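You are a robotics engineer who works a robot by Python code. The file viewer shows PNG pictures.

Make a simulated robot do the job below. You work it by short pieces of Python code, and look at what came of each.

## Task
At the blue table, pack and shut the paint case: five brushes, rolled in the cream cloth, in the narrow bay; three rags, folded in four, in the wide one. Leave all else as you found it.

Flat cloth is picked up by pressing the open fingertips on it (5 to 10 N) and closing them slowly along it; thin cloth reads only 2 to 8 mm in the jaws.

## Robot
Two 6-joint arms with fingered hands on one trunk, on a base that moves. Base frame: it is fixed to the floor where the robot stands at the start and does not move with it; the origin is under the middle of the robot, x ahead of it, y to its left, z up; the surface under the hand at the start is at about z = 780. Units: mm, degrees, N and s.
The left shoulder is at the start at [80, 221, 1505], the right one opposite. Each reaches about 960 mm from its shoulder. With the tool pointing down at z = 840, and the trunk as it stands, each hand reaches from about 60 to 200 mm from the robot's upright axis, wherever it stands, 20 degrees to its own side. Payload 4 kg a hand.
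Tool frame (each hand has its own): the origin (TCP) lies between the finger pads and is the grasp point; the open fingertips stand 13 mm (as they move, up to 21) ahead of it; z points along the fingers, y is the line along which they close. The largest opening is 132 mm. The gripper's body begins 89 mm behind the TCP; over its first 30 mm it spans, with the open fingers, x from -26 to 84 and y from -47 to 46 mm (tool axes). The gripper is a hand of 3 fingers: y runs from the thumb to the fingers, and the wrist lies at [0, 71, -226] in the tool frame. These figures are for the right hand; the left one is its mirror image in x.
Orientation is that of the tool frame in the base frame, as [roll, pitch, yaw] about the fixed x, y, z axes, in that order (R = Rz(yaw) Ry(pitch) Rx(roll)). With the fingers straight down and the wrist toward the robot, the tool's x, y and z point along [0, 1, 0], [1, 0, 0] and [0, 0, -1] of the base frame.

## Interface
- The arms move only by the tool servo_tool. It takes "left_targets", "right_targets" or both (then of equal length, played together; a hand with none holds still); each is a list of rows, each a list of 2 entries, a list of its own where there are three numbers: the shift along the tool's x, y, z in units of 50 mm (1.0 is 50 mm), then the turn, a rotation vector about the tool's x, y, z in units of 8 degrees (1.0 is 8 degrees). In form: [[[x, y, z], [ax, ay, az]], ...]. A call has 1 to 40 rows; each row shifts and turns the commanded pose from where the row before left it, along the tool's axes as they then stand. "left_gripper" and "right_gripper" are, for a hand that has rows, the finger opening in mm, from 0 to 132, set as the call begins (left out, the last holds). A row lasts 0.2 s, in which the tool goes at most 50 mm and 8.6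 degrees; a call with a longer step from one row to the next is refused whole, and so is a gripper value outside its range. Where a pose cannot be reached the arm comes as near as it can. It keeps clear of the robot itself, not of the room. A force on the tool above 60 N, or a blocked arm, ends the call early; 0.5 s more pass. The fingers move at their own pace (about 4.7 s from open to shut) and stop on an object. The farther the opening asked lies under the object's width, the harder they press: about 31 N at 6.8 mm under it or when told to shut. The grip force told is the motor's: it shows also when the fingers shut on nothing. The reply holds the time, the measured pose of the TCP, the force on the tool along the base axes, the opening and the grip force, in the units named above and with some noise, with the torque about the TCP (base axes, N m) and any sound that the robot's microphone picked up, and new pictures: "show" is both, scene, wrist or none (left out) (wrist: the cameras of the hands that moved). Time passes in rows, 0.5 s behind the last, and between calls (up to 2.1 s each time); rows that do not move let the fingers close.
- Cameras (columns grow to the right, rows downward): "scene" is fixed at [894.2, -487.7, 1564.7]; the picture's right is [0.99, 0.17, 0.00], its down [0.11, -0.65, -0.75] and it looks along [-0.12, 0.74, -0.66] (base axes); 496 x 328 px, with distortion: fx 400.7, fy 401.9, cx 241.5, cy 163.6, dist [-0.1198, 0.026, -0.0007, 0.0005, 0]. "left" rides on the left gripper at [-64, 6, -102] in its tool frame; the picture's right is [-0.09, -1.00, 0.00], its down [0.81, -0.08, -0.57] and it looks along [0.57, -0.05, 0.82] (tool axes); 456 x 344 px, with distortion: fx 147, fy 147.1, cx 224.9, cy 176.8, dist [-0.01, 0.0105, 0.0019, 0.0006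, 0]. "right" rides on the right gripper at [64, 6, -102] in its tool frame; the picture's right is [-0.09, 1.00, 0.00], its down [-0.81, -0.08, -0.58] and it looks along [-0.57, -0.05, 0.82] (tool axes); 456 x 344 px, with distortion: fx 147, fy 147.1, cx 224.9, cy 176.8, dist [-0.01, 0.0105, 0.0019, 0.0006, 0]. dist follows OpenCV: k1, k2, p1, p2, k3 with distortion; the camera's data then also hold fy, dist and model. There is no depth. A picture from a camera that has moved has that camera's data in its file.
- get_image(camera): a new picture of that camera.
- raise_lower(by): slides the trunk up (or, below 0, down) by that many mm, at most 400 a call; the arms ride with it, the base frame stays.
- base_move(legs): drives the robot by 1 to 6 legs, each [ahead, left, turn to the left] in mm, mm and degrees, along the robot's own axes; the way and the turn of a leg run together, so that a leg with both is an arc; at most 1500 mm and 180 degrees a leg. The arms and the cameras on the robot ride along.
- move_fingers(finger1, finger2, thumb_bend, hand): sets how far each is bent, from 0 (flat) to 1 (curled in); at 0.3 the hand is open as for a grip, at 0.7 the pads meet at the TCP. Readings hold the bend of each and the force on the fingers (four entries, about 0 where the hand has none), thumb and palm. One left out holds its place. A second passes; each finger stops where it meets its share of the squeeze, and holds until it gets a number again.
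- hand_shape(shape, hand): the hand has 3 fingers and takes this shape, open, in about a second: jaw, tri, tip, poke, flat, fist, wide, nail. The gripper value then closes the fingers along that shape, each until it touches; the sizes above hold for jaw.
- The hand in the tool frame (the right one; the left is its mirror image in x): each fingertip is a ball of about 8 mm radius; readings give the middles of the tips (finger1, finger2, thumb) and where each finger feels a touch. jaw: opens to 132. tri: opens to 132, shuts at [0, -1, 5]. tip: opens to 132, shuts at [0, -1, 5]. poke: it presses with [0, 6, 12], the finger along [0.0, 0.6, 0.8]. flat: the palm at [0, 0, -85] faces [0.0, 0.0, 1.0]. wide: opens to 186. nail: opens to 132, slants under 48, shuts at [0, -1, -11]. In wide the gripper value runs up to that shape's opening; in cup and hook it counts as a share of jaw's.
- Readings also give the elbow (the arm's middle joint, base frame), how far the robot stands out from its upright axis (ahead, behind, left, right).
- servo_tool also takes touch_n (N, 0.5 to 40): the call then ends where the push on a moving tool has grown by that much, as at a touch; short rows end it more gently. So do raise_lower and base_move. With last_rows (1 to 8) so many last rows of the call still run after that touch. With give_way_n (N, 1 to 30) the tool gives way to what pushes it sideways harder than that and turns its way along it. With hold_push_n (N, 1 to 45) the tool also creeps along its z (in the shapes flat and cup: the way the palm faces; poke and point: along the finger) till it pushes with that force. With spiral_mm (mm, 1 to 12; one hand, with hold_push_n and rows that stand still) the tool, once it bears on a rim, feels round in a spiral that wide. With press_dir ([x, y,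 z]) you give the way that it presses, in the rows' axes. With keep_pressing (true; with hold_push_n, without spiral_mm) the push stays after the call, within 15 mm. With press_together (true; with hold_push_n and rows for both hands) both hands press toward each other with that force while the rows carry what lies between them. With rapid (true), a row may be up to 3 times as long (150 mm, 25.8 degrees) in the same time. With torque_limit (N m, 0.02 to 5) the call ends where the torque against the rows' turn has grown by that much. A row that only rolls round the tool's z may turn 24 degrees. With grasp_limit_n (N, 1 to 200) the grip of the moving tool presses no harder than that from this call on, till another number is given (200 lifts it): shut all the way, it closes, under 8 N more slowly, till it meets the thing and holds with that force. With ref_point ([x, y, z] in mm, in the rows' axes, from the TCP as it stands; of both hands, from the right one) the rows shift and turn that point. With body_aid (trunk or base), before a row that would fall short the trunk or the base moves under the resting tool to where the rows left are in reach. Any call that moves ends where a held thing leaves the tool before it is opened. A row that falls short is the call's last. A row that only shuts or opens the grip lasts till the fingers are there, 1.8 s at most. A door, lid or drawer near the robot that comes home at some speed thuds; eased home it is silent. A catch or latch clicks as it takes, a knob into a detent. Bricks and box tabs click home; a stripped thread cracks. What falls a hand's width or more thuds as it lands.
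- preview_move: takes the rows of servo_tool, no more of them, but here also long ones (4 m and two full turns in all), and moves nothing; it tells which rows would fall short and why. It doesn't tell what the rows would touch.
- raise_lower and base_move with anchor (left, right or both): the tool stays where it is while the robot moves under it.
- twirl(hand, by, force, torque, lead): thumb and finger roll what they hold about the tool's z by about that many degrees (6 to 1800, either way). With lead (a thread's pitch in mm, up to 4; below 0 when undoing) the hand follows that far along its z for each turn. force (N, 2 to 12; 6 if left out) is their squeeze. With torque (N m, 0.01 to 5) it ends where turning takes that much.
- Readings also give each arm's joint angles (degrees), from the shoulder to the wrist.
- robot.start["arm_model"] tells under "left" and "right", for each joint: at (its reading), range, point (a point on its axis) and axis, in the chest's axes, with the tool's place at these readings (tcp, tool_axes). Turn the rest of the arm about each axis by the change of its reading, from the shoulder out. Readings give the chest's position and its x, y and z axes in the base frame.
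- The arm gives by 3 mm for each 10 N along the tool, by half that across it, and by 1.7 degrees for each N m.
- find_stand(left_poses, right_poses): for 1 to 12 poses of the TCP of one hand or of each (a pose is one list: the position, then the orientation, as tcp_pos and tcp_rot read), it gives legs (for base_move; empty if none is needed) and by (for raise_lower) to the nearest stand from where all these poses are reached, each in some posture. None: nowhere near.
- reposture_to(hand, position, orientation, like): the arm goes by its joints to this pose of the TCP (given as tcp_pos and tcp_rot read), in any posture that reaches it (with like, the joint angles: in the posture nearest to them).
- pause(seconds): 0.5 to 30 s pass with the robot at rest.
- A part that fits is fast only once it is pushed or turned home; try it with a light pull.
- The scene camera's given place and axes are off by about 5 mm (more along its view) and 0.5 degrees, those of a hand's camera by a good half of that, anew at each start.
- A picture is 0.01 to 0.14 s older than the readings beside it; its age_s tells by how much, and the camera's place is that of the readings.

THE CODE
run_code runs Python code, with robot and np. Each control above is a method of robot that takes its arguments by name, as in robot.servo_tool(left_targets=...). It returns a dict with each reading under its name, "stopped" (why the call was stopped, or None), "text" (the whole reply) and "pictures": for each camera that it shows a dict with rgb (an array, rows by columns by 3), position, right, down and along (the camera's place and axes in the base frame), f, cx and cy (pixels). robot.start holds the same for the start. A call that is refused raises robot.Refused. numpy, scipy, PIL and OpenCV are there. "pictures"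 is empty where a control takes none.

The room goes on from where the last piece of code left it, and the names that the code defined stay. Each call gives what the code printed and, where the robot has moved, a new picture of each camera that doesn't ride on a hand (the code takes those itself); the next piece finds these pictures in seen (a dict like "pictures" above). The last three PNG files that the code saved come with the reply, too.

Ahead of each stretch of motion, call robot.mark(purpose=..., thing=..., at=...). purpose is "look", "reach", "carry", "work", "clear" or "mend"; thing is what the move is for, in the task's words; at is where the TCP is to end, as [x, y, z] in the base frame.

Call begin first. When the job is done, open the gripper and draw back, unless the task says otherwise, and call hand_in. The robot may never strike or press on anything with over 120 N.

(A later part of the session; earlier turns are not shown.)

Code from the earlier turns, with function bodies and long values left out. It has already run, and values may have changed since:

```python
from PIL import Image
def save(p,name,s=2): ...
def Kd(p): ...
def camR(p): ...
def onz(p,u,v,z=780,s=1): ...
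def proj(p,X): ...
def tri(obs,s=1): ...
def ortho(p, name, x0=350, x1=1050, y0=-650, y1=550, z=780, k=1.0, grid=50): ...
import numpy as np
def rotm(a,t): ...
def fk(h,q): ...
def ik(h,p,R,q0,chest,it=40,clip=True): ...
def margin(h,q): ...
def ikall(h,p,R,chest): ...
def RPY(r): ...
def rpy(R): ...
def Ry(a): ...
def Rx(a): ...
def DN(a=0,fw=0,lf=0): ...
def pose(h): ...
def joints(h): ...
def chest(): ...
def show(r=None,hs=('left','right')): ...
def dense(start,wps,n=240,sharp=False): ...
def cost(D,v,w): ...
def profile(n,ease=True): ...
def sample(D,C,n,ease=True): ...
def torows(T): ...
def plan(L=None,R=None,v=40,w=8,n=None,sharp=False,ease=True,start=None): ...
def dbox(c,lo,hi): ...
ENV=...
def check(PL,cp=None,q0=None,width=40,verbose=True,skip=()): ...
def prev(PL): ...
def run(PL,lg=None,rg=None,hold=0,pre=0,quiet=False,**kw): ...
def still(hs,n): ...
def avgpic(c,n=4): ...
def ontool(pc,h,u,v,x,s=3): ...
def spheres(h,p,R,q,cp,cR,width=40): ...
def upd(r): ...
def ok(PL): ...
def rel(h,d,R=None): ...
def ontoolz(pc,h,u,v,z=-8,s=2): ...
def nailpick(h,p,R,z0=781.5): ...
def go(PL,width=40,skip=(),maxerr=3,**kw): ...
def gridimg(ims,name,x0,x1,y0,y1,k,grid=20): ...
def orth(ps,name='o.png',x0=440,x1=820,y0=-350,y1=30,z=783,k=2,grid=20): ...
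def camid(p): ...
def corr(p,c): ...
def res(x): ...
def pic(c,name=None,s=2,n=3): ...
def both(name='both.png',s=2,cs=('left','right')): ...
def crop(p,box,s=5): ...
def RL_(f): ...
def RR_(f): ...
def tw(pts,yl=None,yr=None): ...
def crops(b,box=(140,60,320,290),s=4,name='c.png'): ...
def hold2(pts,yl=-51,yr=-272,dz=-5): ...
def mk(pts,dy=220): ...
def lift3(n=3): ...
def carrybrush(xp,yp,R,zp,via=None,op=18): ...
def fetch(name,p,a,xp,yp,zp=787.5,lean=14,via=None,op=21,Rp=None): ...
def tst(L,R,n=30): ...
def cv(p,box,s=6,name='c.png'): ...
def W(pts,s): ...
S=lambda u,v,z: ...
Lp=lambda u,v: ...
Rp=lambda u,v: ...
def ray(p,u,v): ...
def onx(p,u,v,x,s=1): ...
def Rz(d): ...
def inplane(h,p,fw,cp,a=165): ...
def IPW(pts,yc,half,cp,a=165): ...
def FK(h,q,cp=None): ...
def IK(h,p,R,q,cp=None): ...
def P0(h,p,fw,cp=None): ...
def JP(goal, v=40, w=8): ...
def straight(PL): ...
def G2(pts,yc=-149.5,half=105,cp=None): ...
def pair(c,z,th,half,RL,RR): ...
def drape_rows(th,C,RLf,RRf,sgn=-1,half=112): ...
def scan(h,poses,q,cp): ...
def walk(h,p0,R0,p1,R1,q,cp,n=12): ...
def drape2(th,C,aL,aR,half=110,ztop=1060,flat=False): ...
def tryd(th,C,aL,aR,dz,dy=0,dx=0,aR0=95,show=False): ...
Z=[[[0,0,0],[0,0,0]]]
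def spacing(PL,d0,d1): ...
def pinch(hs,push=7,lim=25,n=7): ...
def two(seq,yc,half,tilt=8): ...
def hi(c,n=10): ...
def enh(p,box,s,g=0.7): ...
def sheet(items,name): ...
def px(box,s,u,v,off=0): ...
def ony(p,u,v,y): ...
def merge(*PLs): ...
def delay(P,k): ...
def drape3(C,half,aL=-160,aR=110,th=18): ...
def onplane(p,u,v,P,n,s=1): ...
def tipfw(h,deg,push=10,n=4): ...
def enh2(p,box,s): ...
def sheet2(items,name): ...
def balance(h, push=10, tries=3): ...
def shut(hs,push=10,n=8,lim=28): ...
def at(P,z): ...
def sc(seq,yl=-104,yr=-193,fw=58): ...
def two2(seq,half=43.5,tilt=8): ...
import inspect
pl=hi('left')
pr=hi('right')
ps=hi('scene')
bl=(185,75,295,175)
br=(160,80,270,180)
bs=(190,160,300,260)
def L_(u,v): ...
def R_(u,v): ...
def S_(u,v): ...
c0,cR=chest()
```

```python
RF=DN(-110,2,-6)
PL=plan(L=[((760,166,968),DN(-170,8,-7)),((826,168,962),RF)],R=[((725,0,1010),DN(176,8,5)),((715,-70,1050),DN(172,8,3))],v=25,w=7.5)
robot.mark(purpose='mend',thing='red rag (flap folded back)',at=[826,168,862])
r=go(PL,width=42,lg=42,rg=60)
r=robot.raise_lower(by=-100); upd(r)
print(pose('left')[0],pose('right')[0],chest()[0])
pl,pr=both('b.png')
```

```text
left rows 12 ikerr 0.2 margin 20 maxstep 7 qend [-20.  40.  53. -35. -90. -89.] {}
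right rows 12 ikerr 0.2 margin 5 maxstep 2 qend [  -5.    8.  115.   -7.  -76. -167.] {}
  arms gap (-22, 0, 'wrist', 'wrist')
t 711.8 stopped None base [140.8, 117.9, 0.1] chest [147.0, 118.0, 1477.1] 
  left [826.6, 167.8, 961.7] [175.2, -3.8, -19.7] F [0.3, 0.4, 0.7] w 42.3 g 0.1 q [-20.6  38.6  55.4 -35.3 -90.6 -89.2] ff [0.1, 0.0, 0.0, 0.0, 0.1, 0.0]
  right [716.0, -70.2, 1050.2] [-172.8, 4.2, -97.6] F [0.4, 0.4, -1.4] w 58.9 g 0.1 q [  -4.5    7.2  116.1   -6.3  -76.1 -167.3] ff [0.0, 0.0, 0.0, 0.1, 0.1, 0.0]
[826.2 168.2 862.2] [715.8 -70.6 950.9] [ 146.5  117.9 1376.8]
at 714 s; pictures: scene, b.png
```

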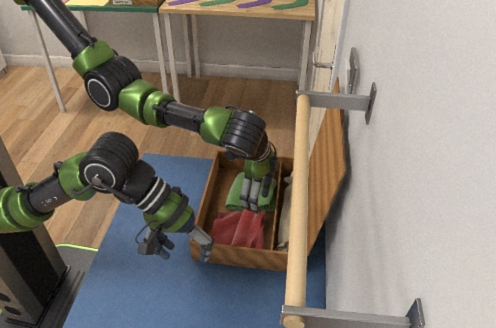

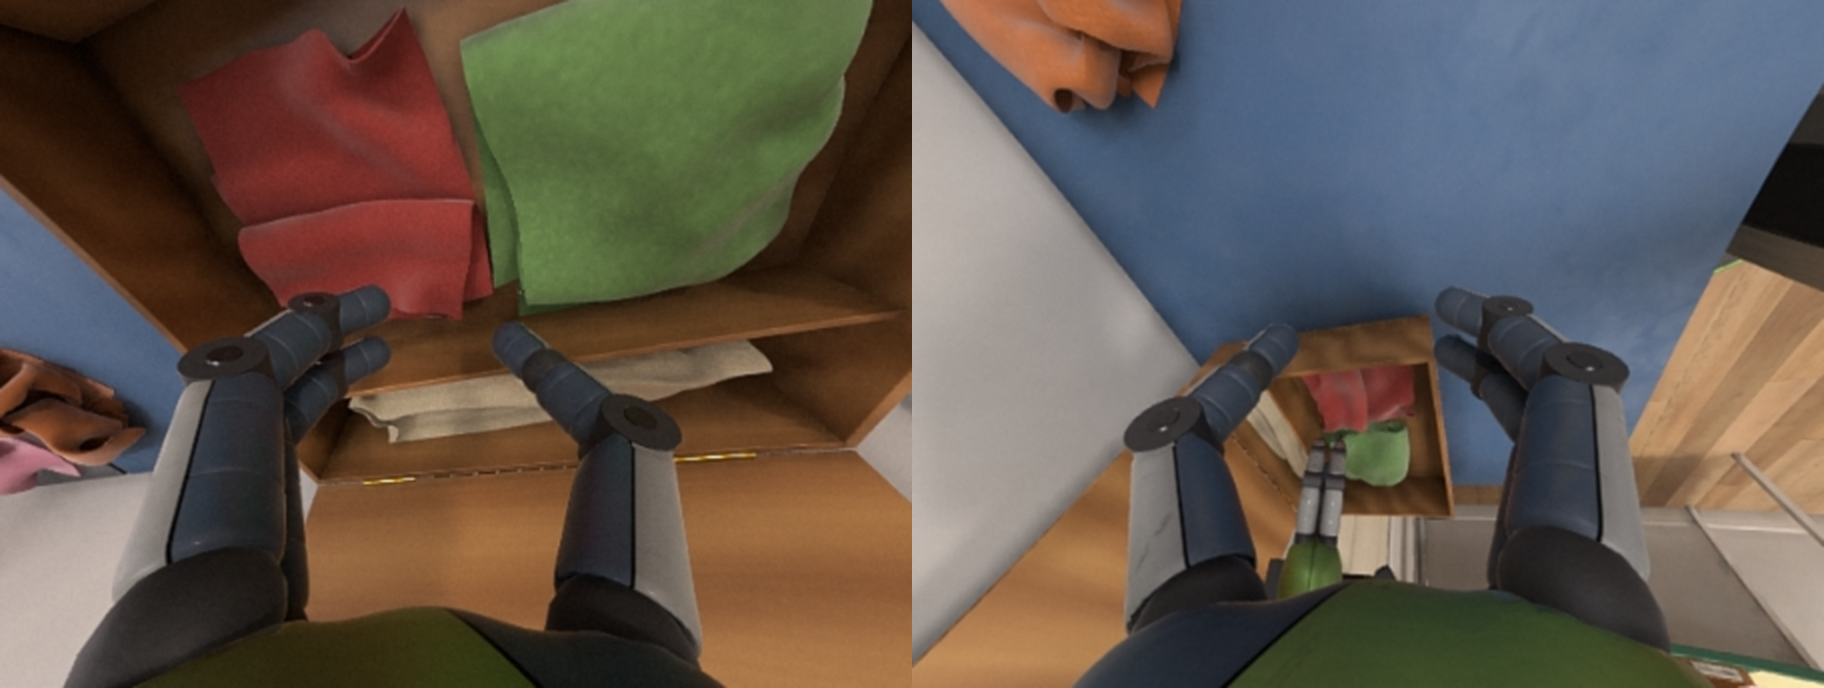

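```python
print(onz(pl,462,320,818,2),onz(pl,472,200,802,2),onz(pl,467,265,812,2))
PL=plan(L=[((826,167,830),RF),((826,167,812),RF)],v=8,w=5)
robot.mark(purpose='mend',thing='red rag (flap folded back)',at=[826,167,812])
r=go(PL,width=42,touch_n=3)
pl=hi('left'); ps=hi('scene')
sheet([(pl,(140,80,320,230),6,0.7),(ps,(210,170,290,260),10,0.7)],'c.png')
```

```text
[844.2 171.  818. ] [789.6 188.  802. ] [816.5 179.9 812. ]
left rows 9 ikerr 0.1 margin 26 maxstep 2 qend [-20.  41.  42. -35. -82. -83.] {('finger', 'cdiv'): (10, 9)}
t 716.5 stopped None base [140.8, 117.9, 0.1] chest [146.8, 117.9, 1376.8] 
  left [826.6, 166.4, 811.7] [174.8, -3.9, -19.7] F [0.3, 0.4, 0.9] w 42.3 g 0.0 q [-20.6  40.2  44.3 -35.2 -82.7 -83.8] ff [0.0, 0.1, 0.0, 0.0, 0.0, 0.1]
at 716 s; pictures: scene, c.png
```

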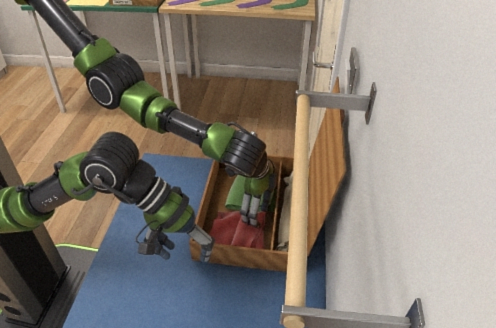

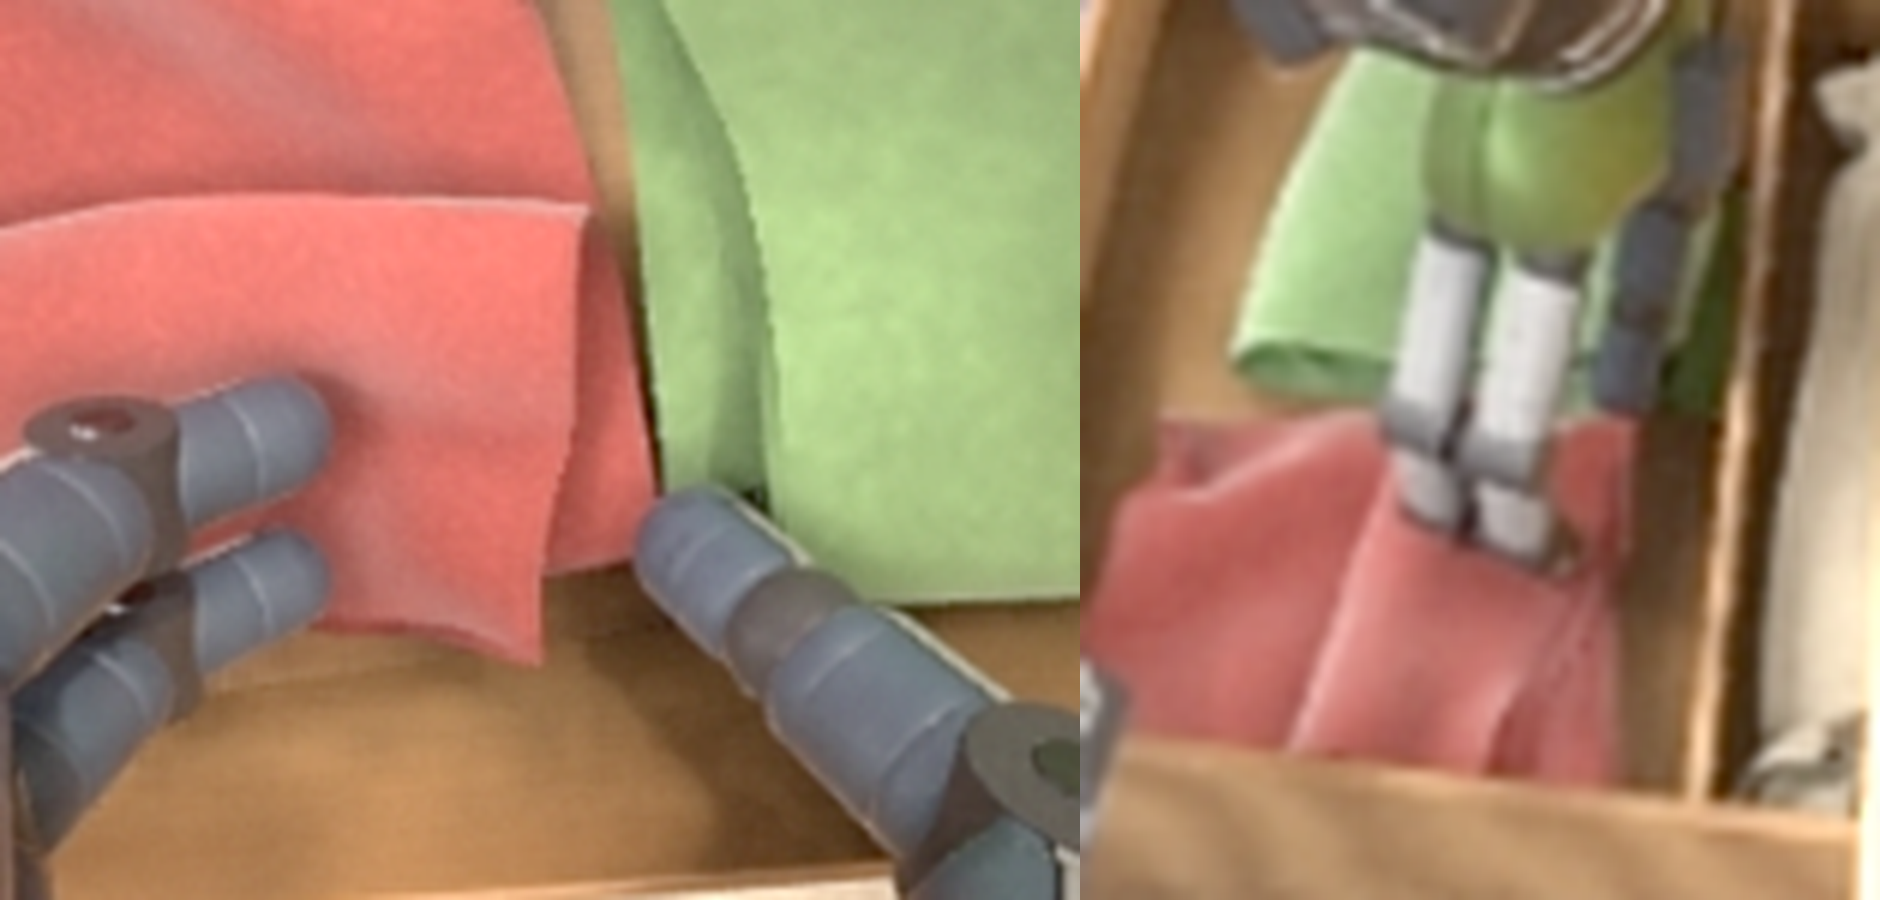

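```python
robot.mark(purpose='mend',thing='red rag (flap folded back)',at=[826,167,814])
rows=[[[0,0,-1.0/50],[0,0,0]]]*2+Z*6
r=robot.servo_tool(left_targets=rows,left_gripper=0,grasp_limit_n=20); upd(r)
print(r['left_tcp_pos'],r['left_width'],r['left_finger forces'],r['left_fingertips'])
pl=hi('left'); ps=hi('scene')
sheet([(pl,(140,80,320,230),6,0.7),(ps,(210,170,290,260),10,0.7)],'c.png')
```

```text
[825.9, 166.6, 814.0] 0.0 [0.0, 0.1, 0.1, 0.0, 0.0, 0.1] [[-11.6, 5.2, 6.9], [11.2, 8.6, 5.9], [0.4, -6.0, 6.5]]
at 719 s; pictures: scene, c.png
```

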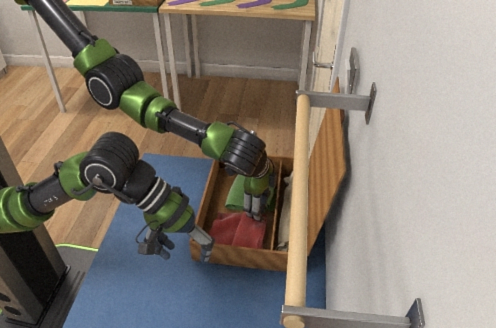

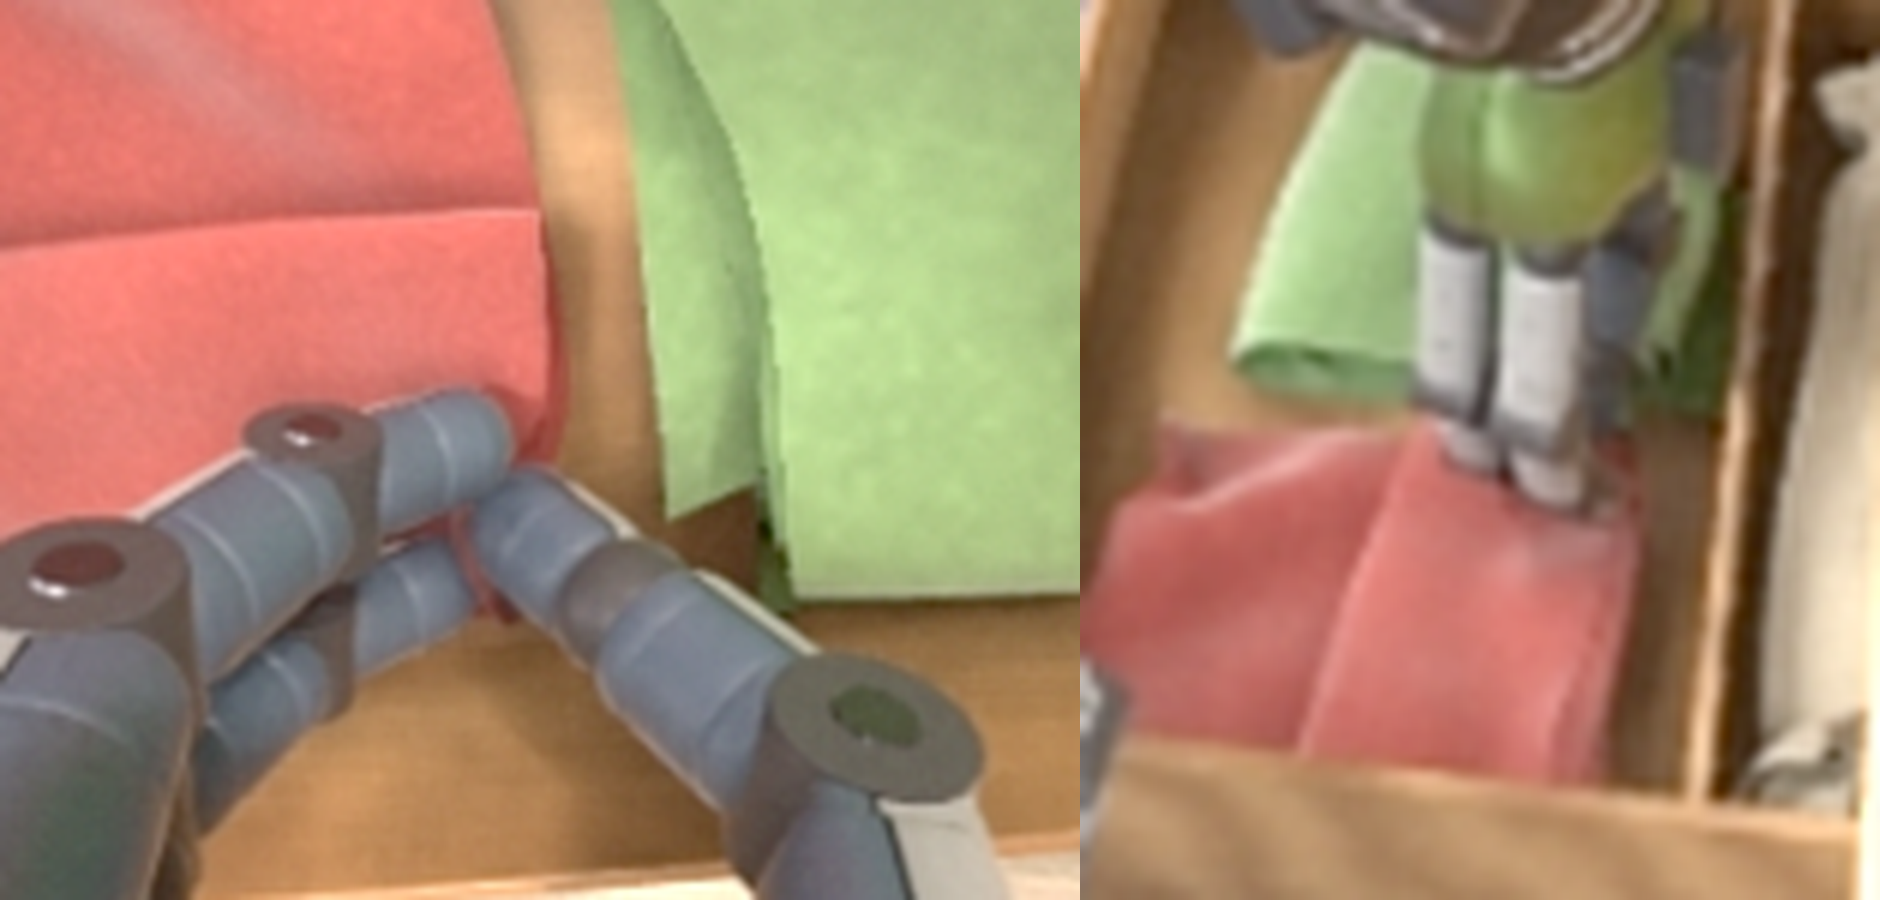

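```python
PL=plan(L=[((824,168,826),DN(-112,2,-6)),((815,171,840),DN(-118,3,-6))],v=8,w=5)
robot.mark(purpose='mend',thing='red rag (flap folded back)',at=[815,171,840])
r=go(PL,width=2)
pl=hi('left'); ps=hi('scene'); pr=hi('right')
sheet([(pl,(110,70,290,220),6,0.7),(ps,(200,170,280,260),10,0.7)],'c.png')
```

```text
left rows 5 ikerr 0.2 margin 31 maxstep 5 qend [-21.  34.  59. -35. -84. -94.] {('finger', 'cdiv'): (14, 0)}
t 720.4 stopped None base [140.8, 117.9, 0.1] chest [146.5, 118.0, 1376.8] 
  left [815.4, 171.3, 840.1] [176.4, -5.6, -27.5] F [0.4, 0.8, 0.9] w 0.0 g 20.2 q [-20.8  33.3  60.6 -35.7 -84.6 -94.4] ff [0.0, 0.1, 0.1, 0.0, 0.0, 0.0]
at 720 s; pictures: scene, c.png
```

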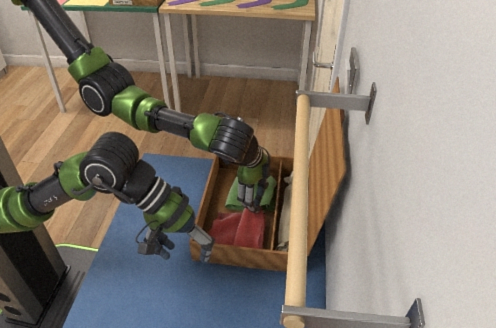

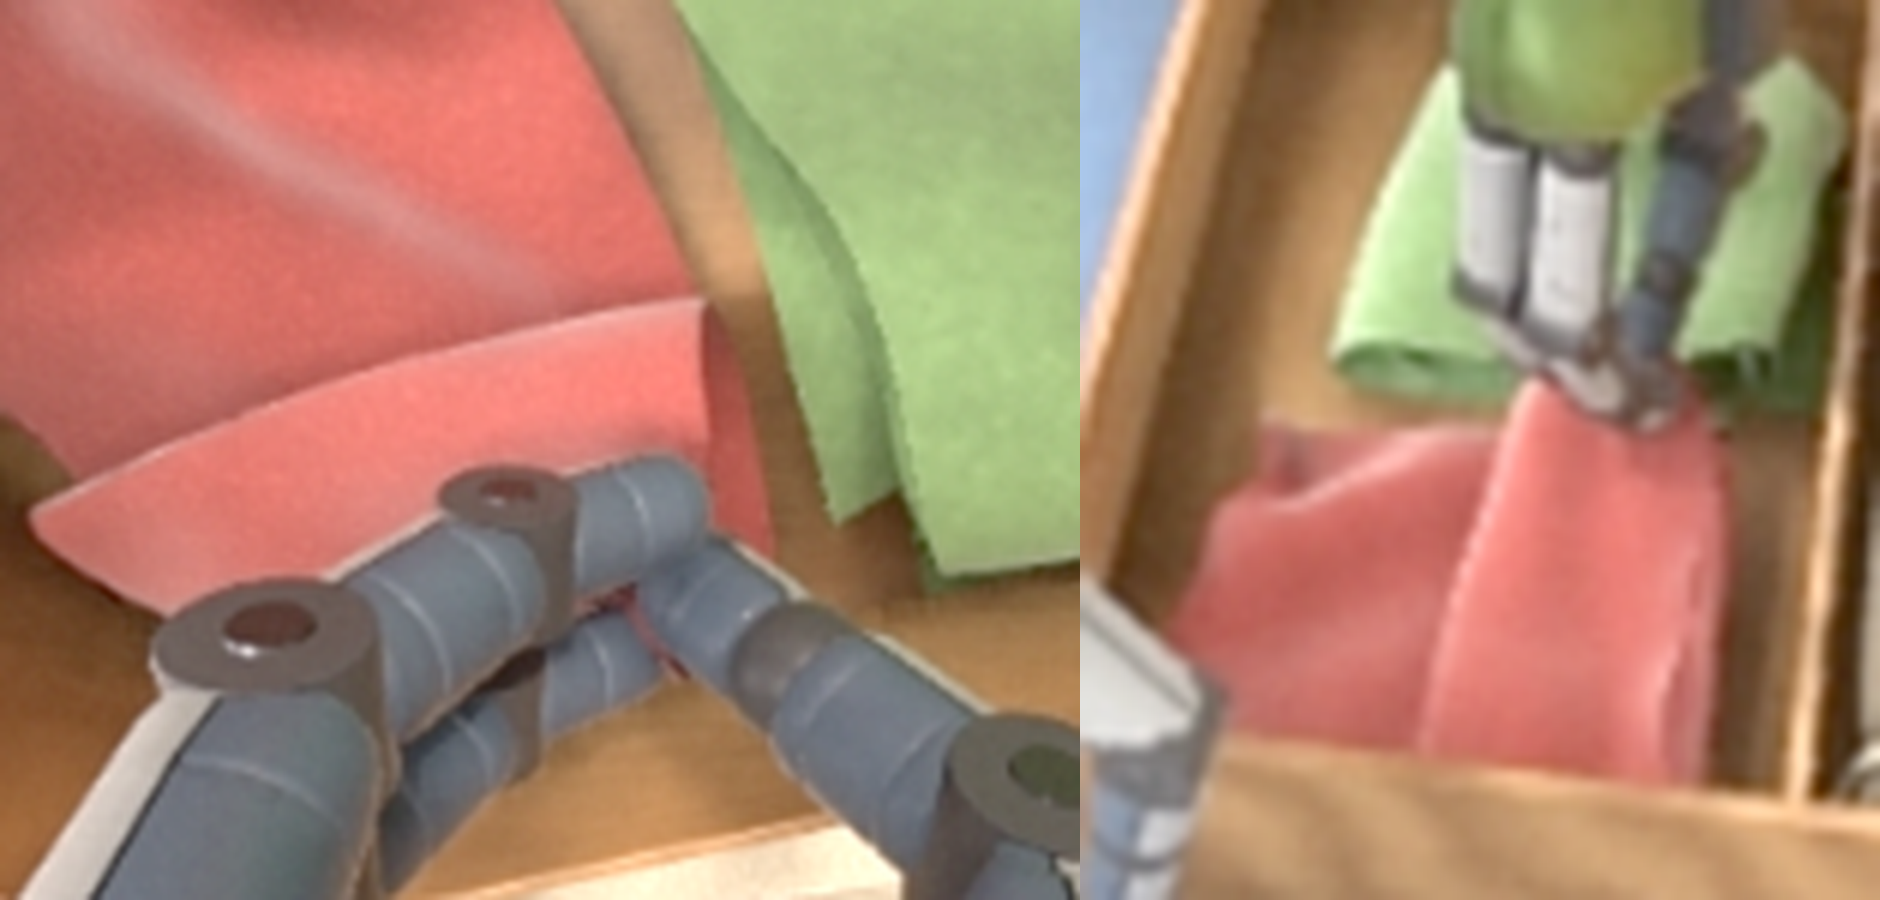

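```python
PL=plan(L=[((806,174,868),DN(-140,4,-6)),((785,176,878),DN(-168,6,-6))],v=9,w=7)
robot.mark(purpose='mend',thing='red rag (flap folded back)',at=[785,176,878])
r=go(PL,width=2)
pl=hi('left'); ps=hi('scene'); pr=hi('right')
sheet([(pl,(140,90,320,240),5,0.7),(ps,(195,170,280,260),8,0.7),(pr,(185,170,265,240),8,0.7)],'c.png')
```

```text
left rows 10 ikerr 0.2 margin 27 maxstep 7 qend [ -18.   19.   88.  -18.  -65. -145.] {}
t 723.1 stopped None base [140.8, 117.9, 0.1] chest [146.3, 118.1, 1376.8] 
  left [784.5, 175.8, 878.4] [-175.6, -7.3, -78.2] F [0.3, -0.3, 0.4] w 0.0 g 19.7 q [ -18.2   18.3   88.9  -17.5  -65.6 -145.7] ff [0.1, 0.0, 0.0, 0.0, 0.1, 0.1]
at 723 s; pictures: scene
```

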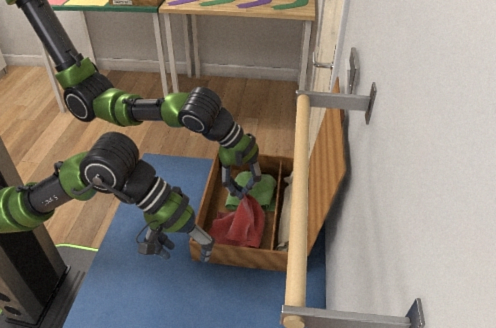

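View c.png

```text
The path c.png is not an absolute path, it should start with `/`. Maybe you meant /c.png?
```

```python
sheet([(pl,(140,90,320,240),5,0.7),(ps,(195,170,280,260),8,0.7)],'c2.png')
Image.fromarray(enh(pr,(175,165,265,245),10,0.7)).save('c3.png')
```

```text
at 723 s; pictures: c2.png, c3.png
```

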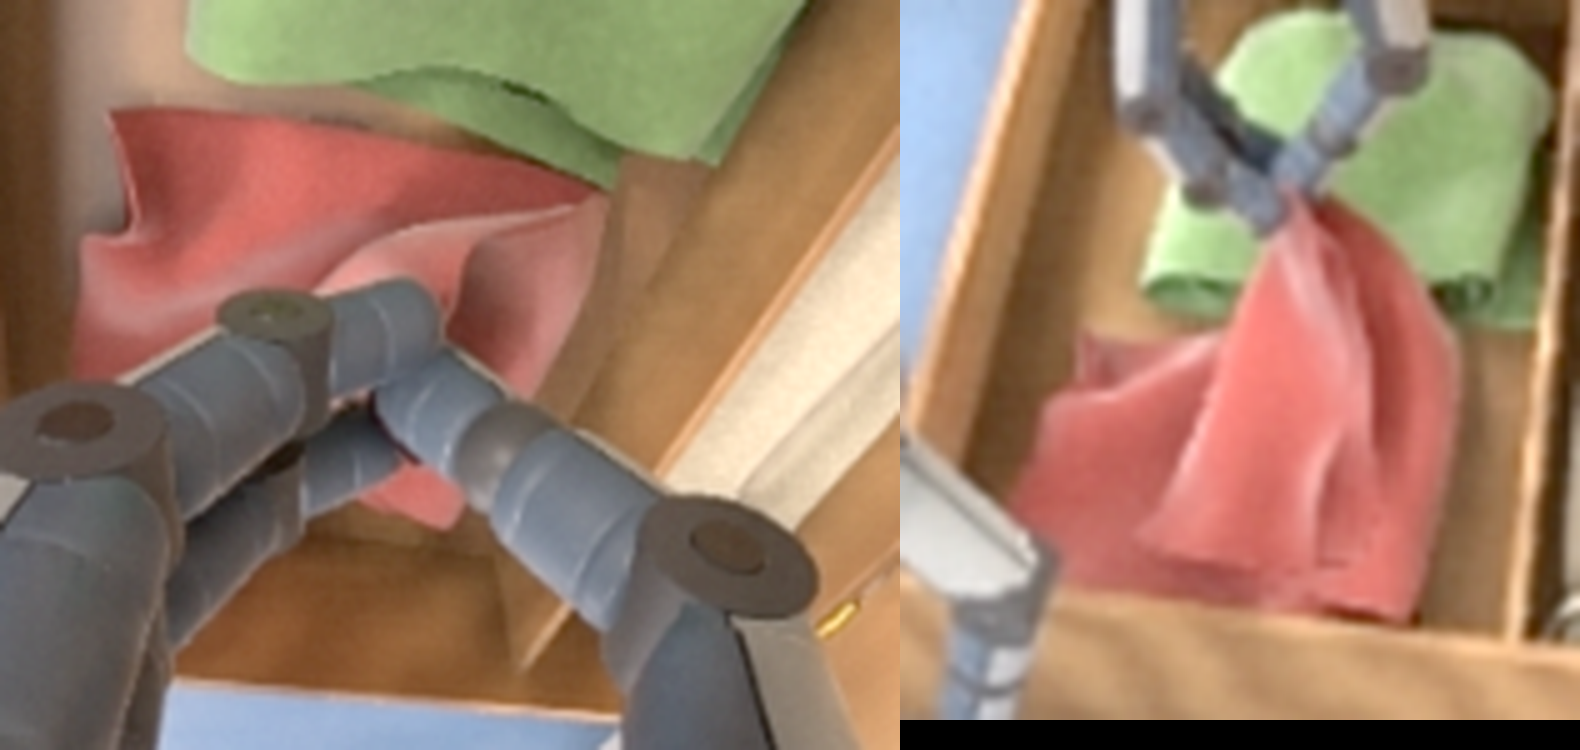

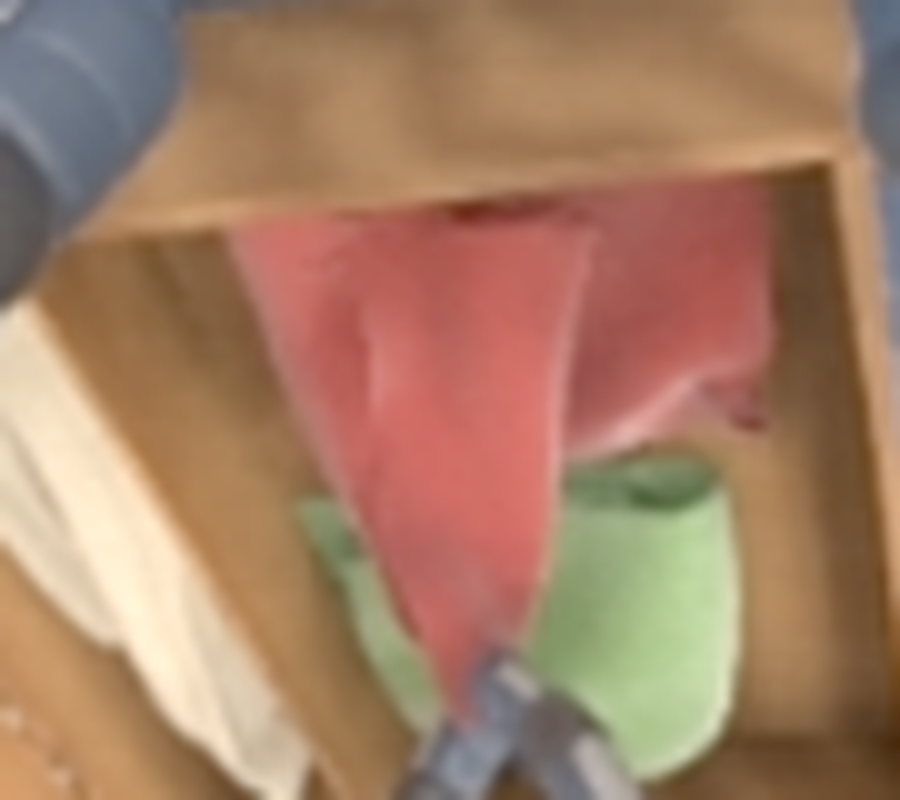

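```python
def S_(u,v): return (ps,)+px((195,170,280,260),8,u,v,900)
def R_(u,v): return (pr,)+px((175,165,265,245),10,u,v)
def curve_tri(A,B,n=60):
    # for each point of A find the best match on polyline B
    out=[]
    Bp=np.array([b[1:] for b in B]); t=np.linspace(0,len(B)-1,n*len(B))
    Bu=np.interp(t,range(len(B)),Bp[:,0]); Bv=np.interp(t,range(len(B)),Bp[:,1])
    for a in A:
        best=min((tri([a,(B[0][0],u,v)]) for u,v in zip(Bu,Bv)),key=lambda x:x[1][0])
        out.append(best); print(np.round(best[0]),best[1])
    return out
print('crease right',tri([S_(1140,540),R_(595,232)]))
print('corner',tri([S_(1315,568),R_(362,235)]))
print('bump',tri([S_(1322,490),R_(372,340)]))
for z in (805,815,825,835):
    print(z,[np.round(onz(*S_(u,v),z))[:2] for u,v in [(1345,310),(1365,420),(1322,490),(1315,565)]],[np.round(onz(*R_(u,v),z))[:2] for u,v in [(385,520),(372,400),(365,300)]])
print('fold',onz(*S_(1410,618),798),onz(*S_(1458,350),798), 'lower',onz(*S_(1080,338),792))
```

```text
crease right (array([753.4,  98.1, 792.2]), [1.3, 1.3])
corner (array([808.4,  89.8, 797.7]), [0.5, 0.5])
bump (array([807.6, 106.5, 815.4]), [0.6, 0.6])
805 [array([803., 187.]), array([816., 143.]), array([807., 114.]), array([809.,  86.])] [array([831., 192.]), array([820., 141.]), array([811., 104.])]
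815 [array([804., 178.]), array([817., 135.]), array([808., 106.]), array([810.,  78.])] [array([825., 179.]), array([814., 129.]), array([805.,  94.])]
825 [array([805., 169.]), array([818., 127.]), array([809.,  98.]), array([811.,  71.])] [array([819., 165.]), array([809., 118.]), array([800.,  84.])]
835 [array([806., 160.]), array([819., 118.]), array([810.,  90.]), array([812.,  63.])] [array([813., 151.]), array([803., 106.]), array([795.,  74.])]
fold [838.6  76.7 798. ] [839.7 182.1 798. ] lower [719.3 172.9 792. ]
at 723 s; pictures: none, as the robot has not moved
```

```python
RR=DN(180,10,14)
PL=plan(L=[((772,177,872),DN(-176,6,-9))],R=[((760,30,945),DN(178,8,10)),((798,112,905),RR),((800,117,868),RR)],v=22,w=7)
robot.mark(purpose='mend',thing='red rag (flap folded back)',at=[800,117,868])
r=go(PL,width=40,rg=40)
pl=hi('left'); ps=hi('scene'); pr=hi('right')
sheet([(pl,(140,90,320,240),5,0.7),(pr,(140,80,320,240),5,0.7)],'c.png')
```

```text
left rows 14 ikerr 0.0 margin 17 maxstep 1 qend [ -16.   16.   91.   -9.  -61. -155.] {}
right rows 14 ikerr 0.3 margin 5 maxstep 4 qend [ -20.   19.   83.   -8.  -52. -152.] {}
  arms gap (-23, 13, 'wrist', 'wrist')
t 727.0 stopped None base [140.8, 117.9, 0.1] chest [146.5, 118.8, 1376.8] 
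  left [771.8, 176.8, 871.3] [-174.6, -9.5, -85.8] F [0.7, -0.1, 0.0] w 0.0 g 20.0 q [ -16.4   14.9   92.1   -9.5  -61.6 -154.3] ff [0.0, 0.0, 0.0, 0.1, 0.0, 0.0]
  right [800.1, 116.2, 867.1] [-170.1, 13.6, -90.1] F [0.5, 0.4, -1.2] w 40.6 g 0.2 q [ -20.    18.4   84.6   -8.8  -52.3 -151.5] ff [0.1, 0.0, 0.0, 0.0, 0.0, 0.1]
at 727 s; pictures: scene, c.png
```

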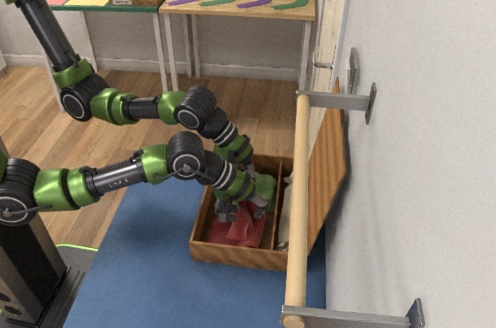

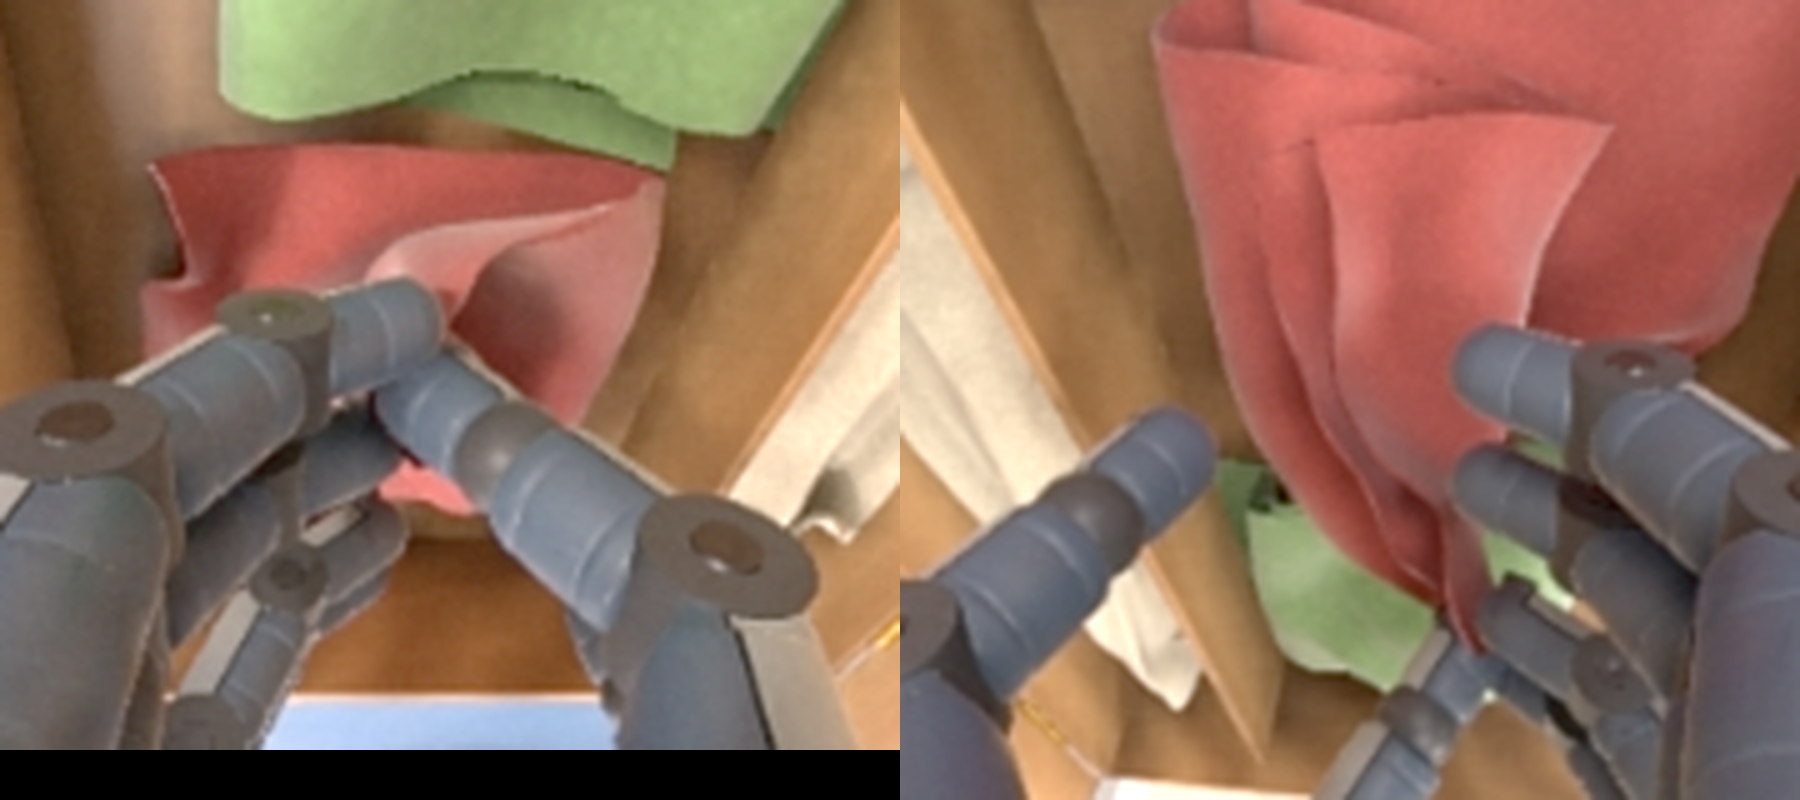

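```python
def R_(u,v): return (pr,)+px((140,80,320,240),5,u,v,900)
for nm,pts in dict(outer=[(1318,130),(1335,270),(1337,370),(1440,510)],inner=[(1262,160),(1270,270),(1295,345),(1330,420),(1400,570)],fold=[(1155,35),(1200,250),(1240,410),(1290,510)],crease=[(1610,125),(1530,300)]).items():
    for z in (800,810,820,830):
        print(nm,z,[tuple(np.round(onz(*R_(u,v),z))[:2].astype(int).tolist()) for u,v in pts])
Image.fromarray(enh(ps,(200,180,280,260),11,0.6)).save('s.png')
```

```text
outer 800 [(809, 93), (809, 125), (813, 156), (786, 214)]
outer 810 [(807, 88), (807, 119), (810, 148), (786, 202)]
outer 820 [(805, 84), (805, 113), (808, 139), (785, 189)]
outer 830 [(802, 80), (803, 106), (805, 131), (784, 177)]
inner 800 [(822, 98), (825, 125), (823, 147), (817, 175), (801, 249)]
inner 810 [(819, 93), (822, 118), (820, 140), (814, 165), (799, 234)]
inner 820 [(816, 89), (819, 112), (817, 132), (812, 155), (798, 220)]
inner 830 [(813, 84), (815, 106), (814, 124), (809, 146), (796, 205)]
fold 800 [(838, 73), (841, 119), (843, 171), (836, 217)]
fold 810 [(834, 70), (837, 113), (839, 161), (832, 204)]
fold 820 [(830, 67), (833, 107), (834, 152), (828, 192)]
fold 830 [(826, 64), (828, 101), (830, 143), (824, 179)]
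crease 800 [(752, 95), (764, 135)]
crease 810 [(754, 91), (765, 128)]
crease 820 [(755, 87), (766, 121)]
crease 830 [(757, 82), (767, 114)]
at 727 s; pictures: s.png
```

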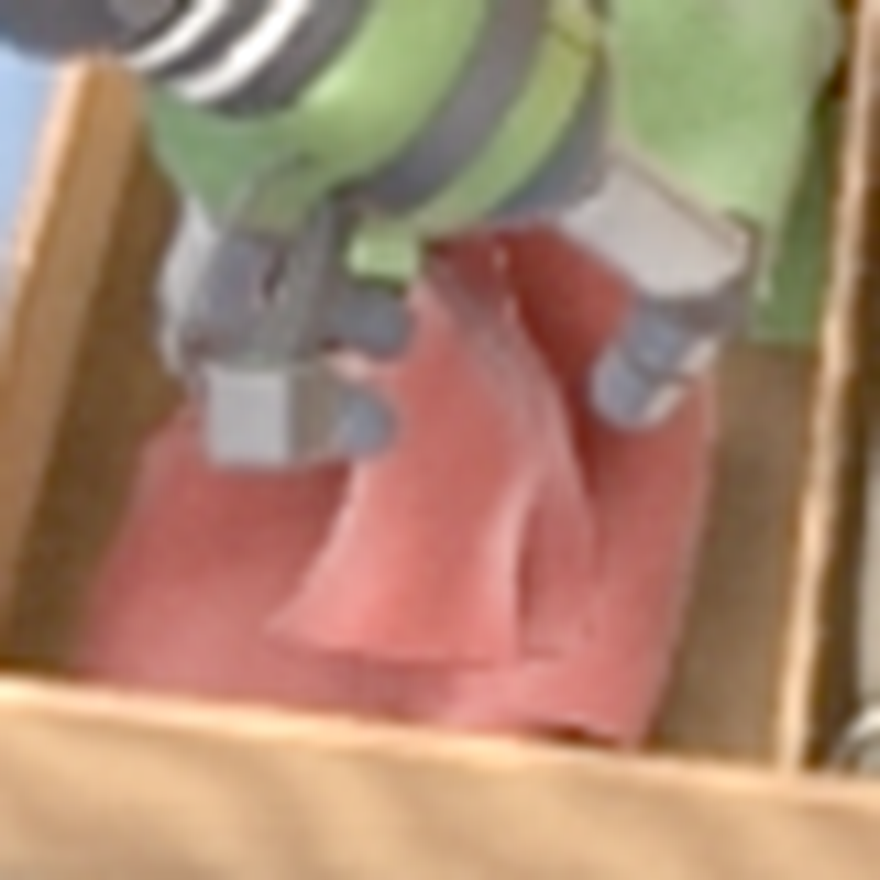

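```python
def S_(u,v): return (ps,)+px((200,180,280,260),11,u,v)
print('inner'); _=curve_tri([S_(592,640),S_(592,520),S_(572,430),S_(542,350),S_(512,290)],[R_(*p) for p in [(1262,160),(1262,210),(1270,270),(1295,345),(1330,420),(1370,500),(1400,570)]],n=15)
print('outer'); _=curve_tri([S_(520,660),S_(522,530),S_(545,450),S_(500,380)],[R_(*p) for p in [(1318,130),(1333,210),(1335,270),(1337,370),(1380,450),(1440,510)]],n=15)
print(tri([S_(270,628),R_(1612,125)]), tri([S_(520,660),R_(1318,130)]), tri([S_(590,650),R_(1262,160)]))
```

```text
inner
[823. 102. 797.] [0.0, 0.0]
[820. 122. 814.] [0.2, 0.2]
[813. 137. 825.] [0.1, 0.1]
[805. 149. 837.] [0.1, 0.1]
[797. 153. 850.] [0.1, 0.1]
outer
[809.  93. 799.] [0.2, 0.2]
[806. 114. 816.] [0.0, 0.0]
[808. 135. 819.] [0.3, 0.3]
[798. 132. 844.] [0.2, 0.2]
(array([750.8, 100.5, 788.3]), [1.0, 1.0]) (array([809. ,  92.8, 799.1]), [0.2, 0.2]) (array([823.1,  99.8, 796.2]), [0.1, 0.1])
at 727 s; pictures: none, as the robot has not moved
```

```python
for fw in (4,10,14,18):
    Rr=DN(180,fw,14)
    tcp=np.array([833,131,813.])-Rr@np.array([0,-40,7.])
    PL=plan(R=[(tcp+[0,-6,30],Rr),(tcp,Rr)],v=10,w=5)
    print(fw,tcp.round(),'fingers',(tcp+Rr@[12,40,7]).round(),(tcp+Rr@[-12,40,7]).round()); check(PL,width=62)
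print(r['right_fingertips'])
```

```text
4 [793. 130. 817.] fingers [753. 121. 805.] [753. 144. 810.]
right rows 7 ikerr 0.3 margin 19 maxstep 2 qend [ -20.   22.   73.   -6.  -49. -152.] {('finger', 'cdiv'): (11, 7)}
  arms gap (-22, 1, 'wrist', 'wrist')
10 [792. 131. 813.] fingers [754. 123. 797.] [754. 146. 802.]
right rows 7 ikerr 0.2 margin 21 maxstep 2 qend [ -22.   18.   75.  -11.  -43. -147.] {('finger', 'cdiv'): (13, 6)}
  arms gap (-23, 2, 'wrist', 'wrist')
14 [792. 132. 810.] fingers [755. 124. 791.] [755. 147. 797.]
right rows 8 ikerr 0.2 margin 21 maxstep 3 qend [ -23.   16.   76.  -16.  -39. -143.] {}
  arms gap (-23, 2, 'wrist', 'wrist')
18 [793. 132. 807.] fingers [757. 125. 786.] [757. 149. 792.]
right rows 9 ikerr 0.2 margin 21 maxstep 3 qend [ -23.   15.   77.  -22.  -35. -137.] {}
  arms gap (-23, 2, 'wrist', 'wrist')
[[12.5, 28.6, 4.7], [-12.2, 28.1, 5.0], [0.0, -28.9, 3.9]]
at 727 s; pictures: none, as the robot has not moved
```

```python
Rr=DN(180,0,14)
tcp=np.array([833,131,813.])-Rr@np.array([0,-42,7.]); print(tcp)
PL=plan(R=[(tcp+[2,-8,38],DN(180,3,14)),(tcp,Rr)],v=9,w=5)
robot.mark(purpose='mend',thing='red rag (flap folded back)',at=tcp.round().tolist())
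r=go(PL,width=66,rg=66,pre=1,touch_n=4)
ps=hi('scene'); pr=hi('right')
sheet([(pr,(130,80,330,240),5,0.7),(ps,(200,180,280,260),10,0.7)],'c.png')
```

```text
[791.  129.3 819.8]
right rows 7 ikerr 0.2 margin 17 maxstep 3 qend [ -20.   24.   71.   -3.  -53. -154.] {('finger', 'cdiv'): (10, 7)}
  arms gap (-22, 0, 'wrist', 'wrist')
t 730.2 stopped None base [140.8, 117.9, 0.1] chest [146.6, 118.8, 1376.8] 
  right [791.2, 130.1, 819.0] [-179.7, 14.1, -89.8] F [0.8, 0.9, -1.4] w 65.5 g 0.1 q [ -19.8   22.8   72.3   -3.   -52.8 -154.3] ff [0.0, 0.0, 0.0, 0.0, 0.1, 0.0]
at 730 s; pictures: scene, c.png
```

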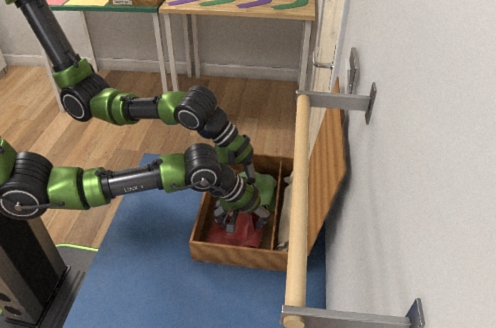

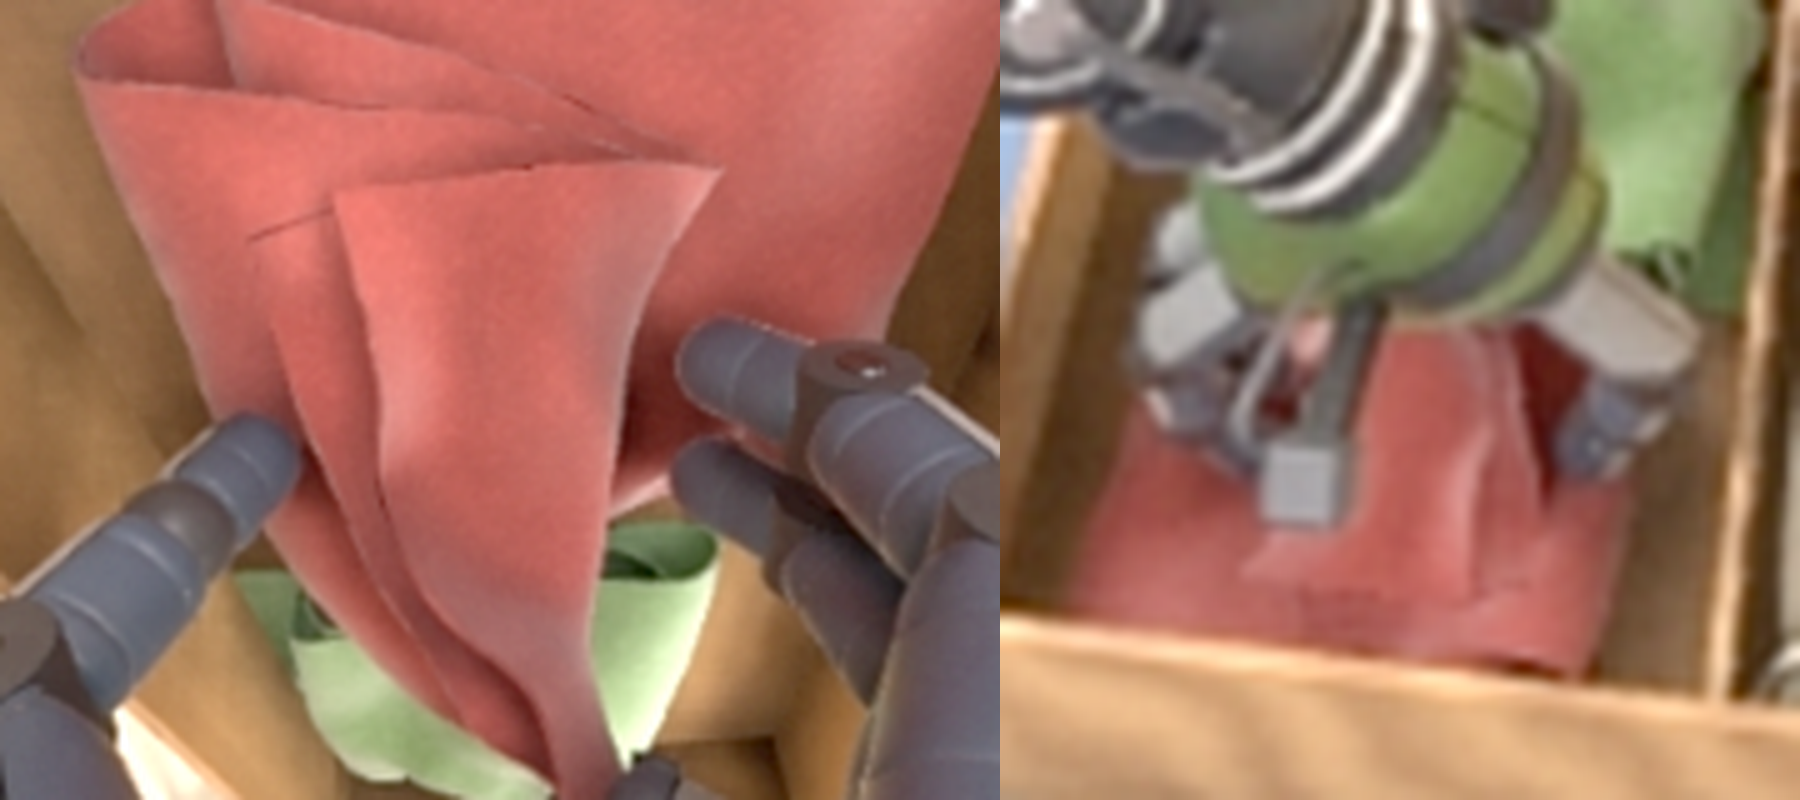

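```python
PL=plan(R=[((780,130,819),Rr)],n=4,ease=False)
robot.mark(purpose='mend',thing='red rag (flap folded back)',at=[780,130,819])
r=go(PL,width=42,rg=42,quiet=True)
ps=hi('scene'); pr=hi('right')
sheet([(pr,(130,80,330,240),5,0.7),(ps,(200,180,280,260),10,0.7)],'c.png')
```

```text
right rows 4 ikerr 0.1 margin 18 maxstep 1 qend [ -20.   22.   73.   -3.  -53. -154.] {}
  arms gap (-15, 4, 'wrist', 'wrist')
at 731 s; pictures: scene, c.png
```

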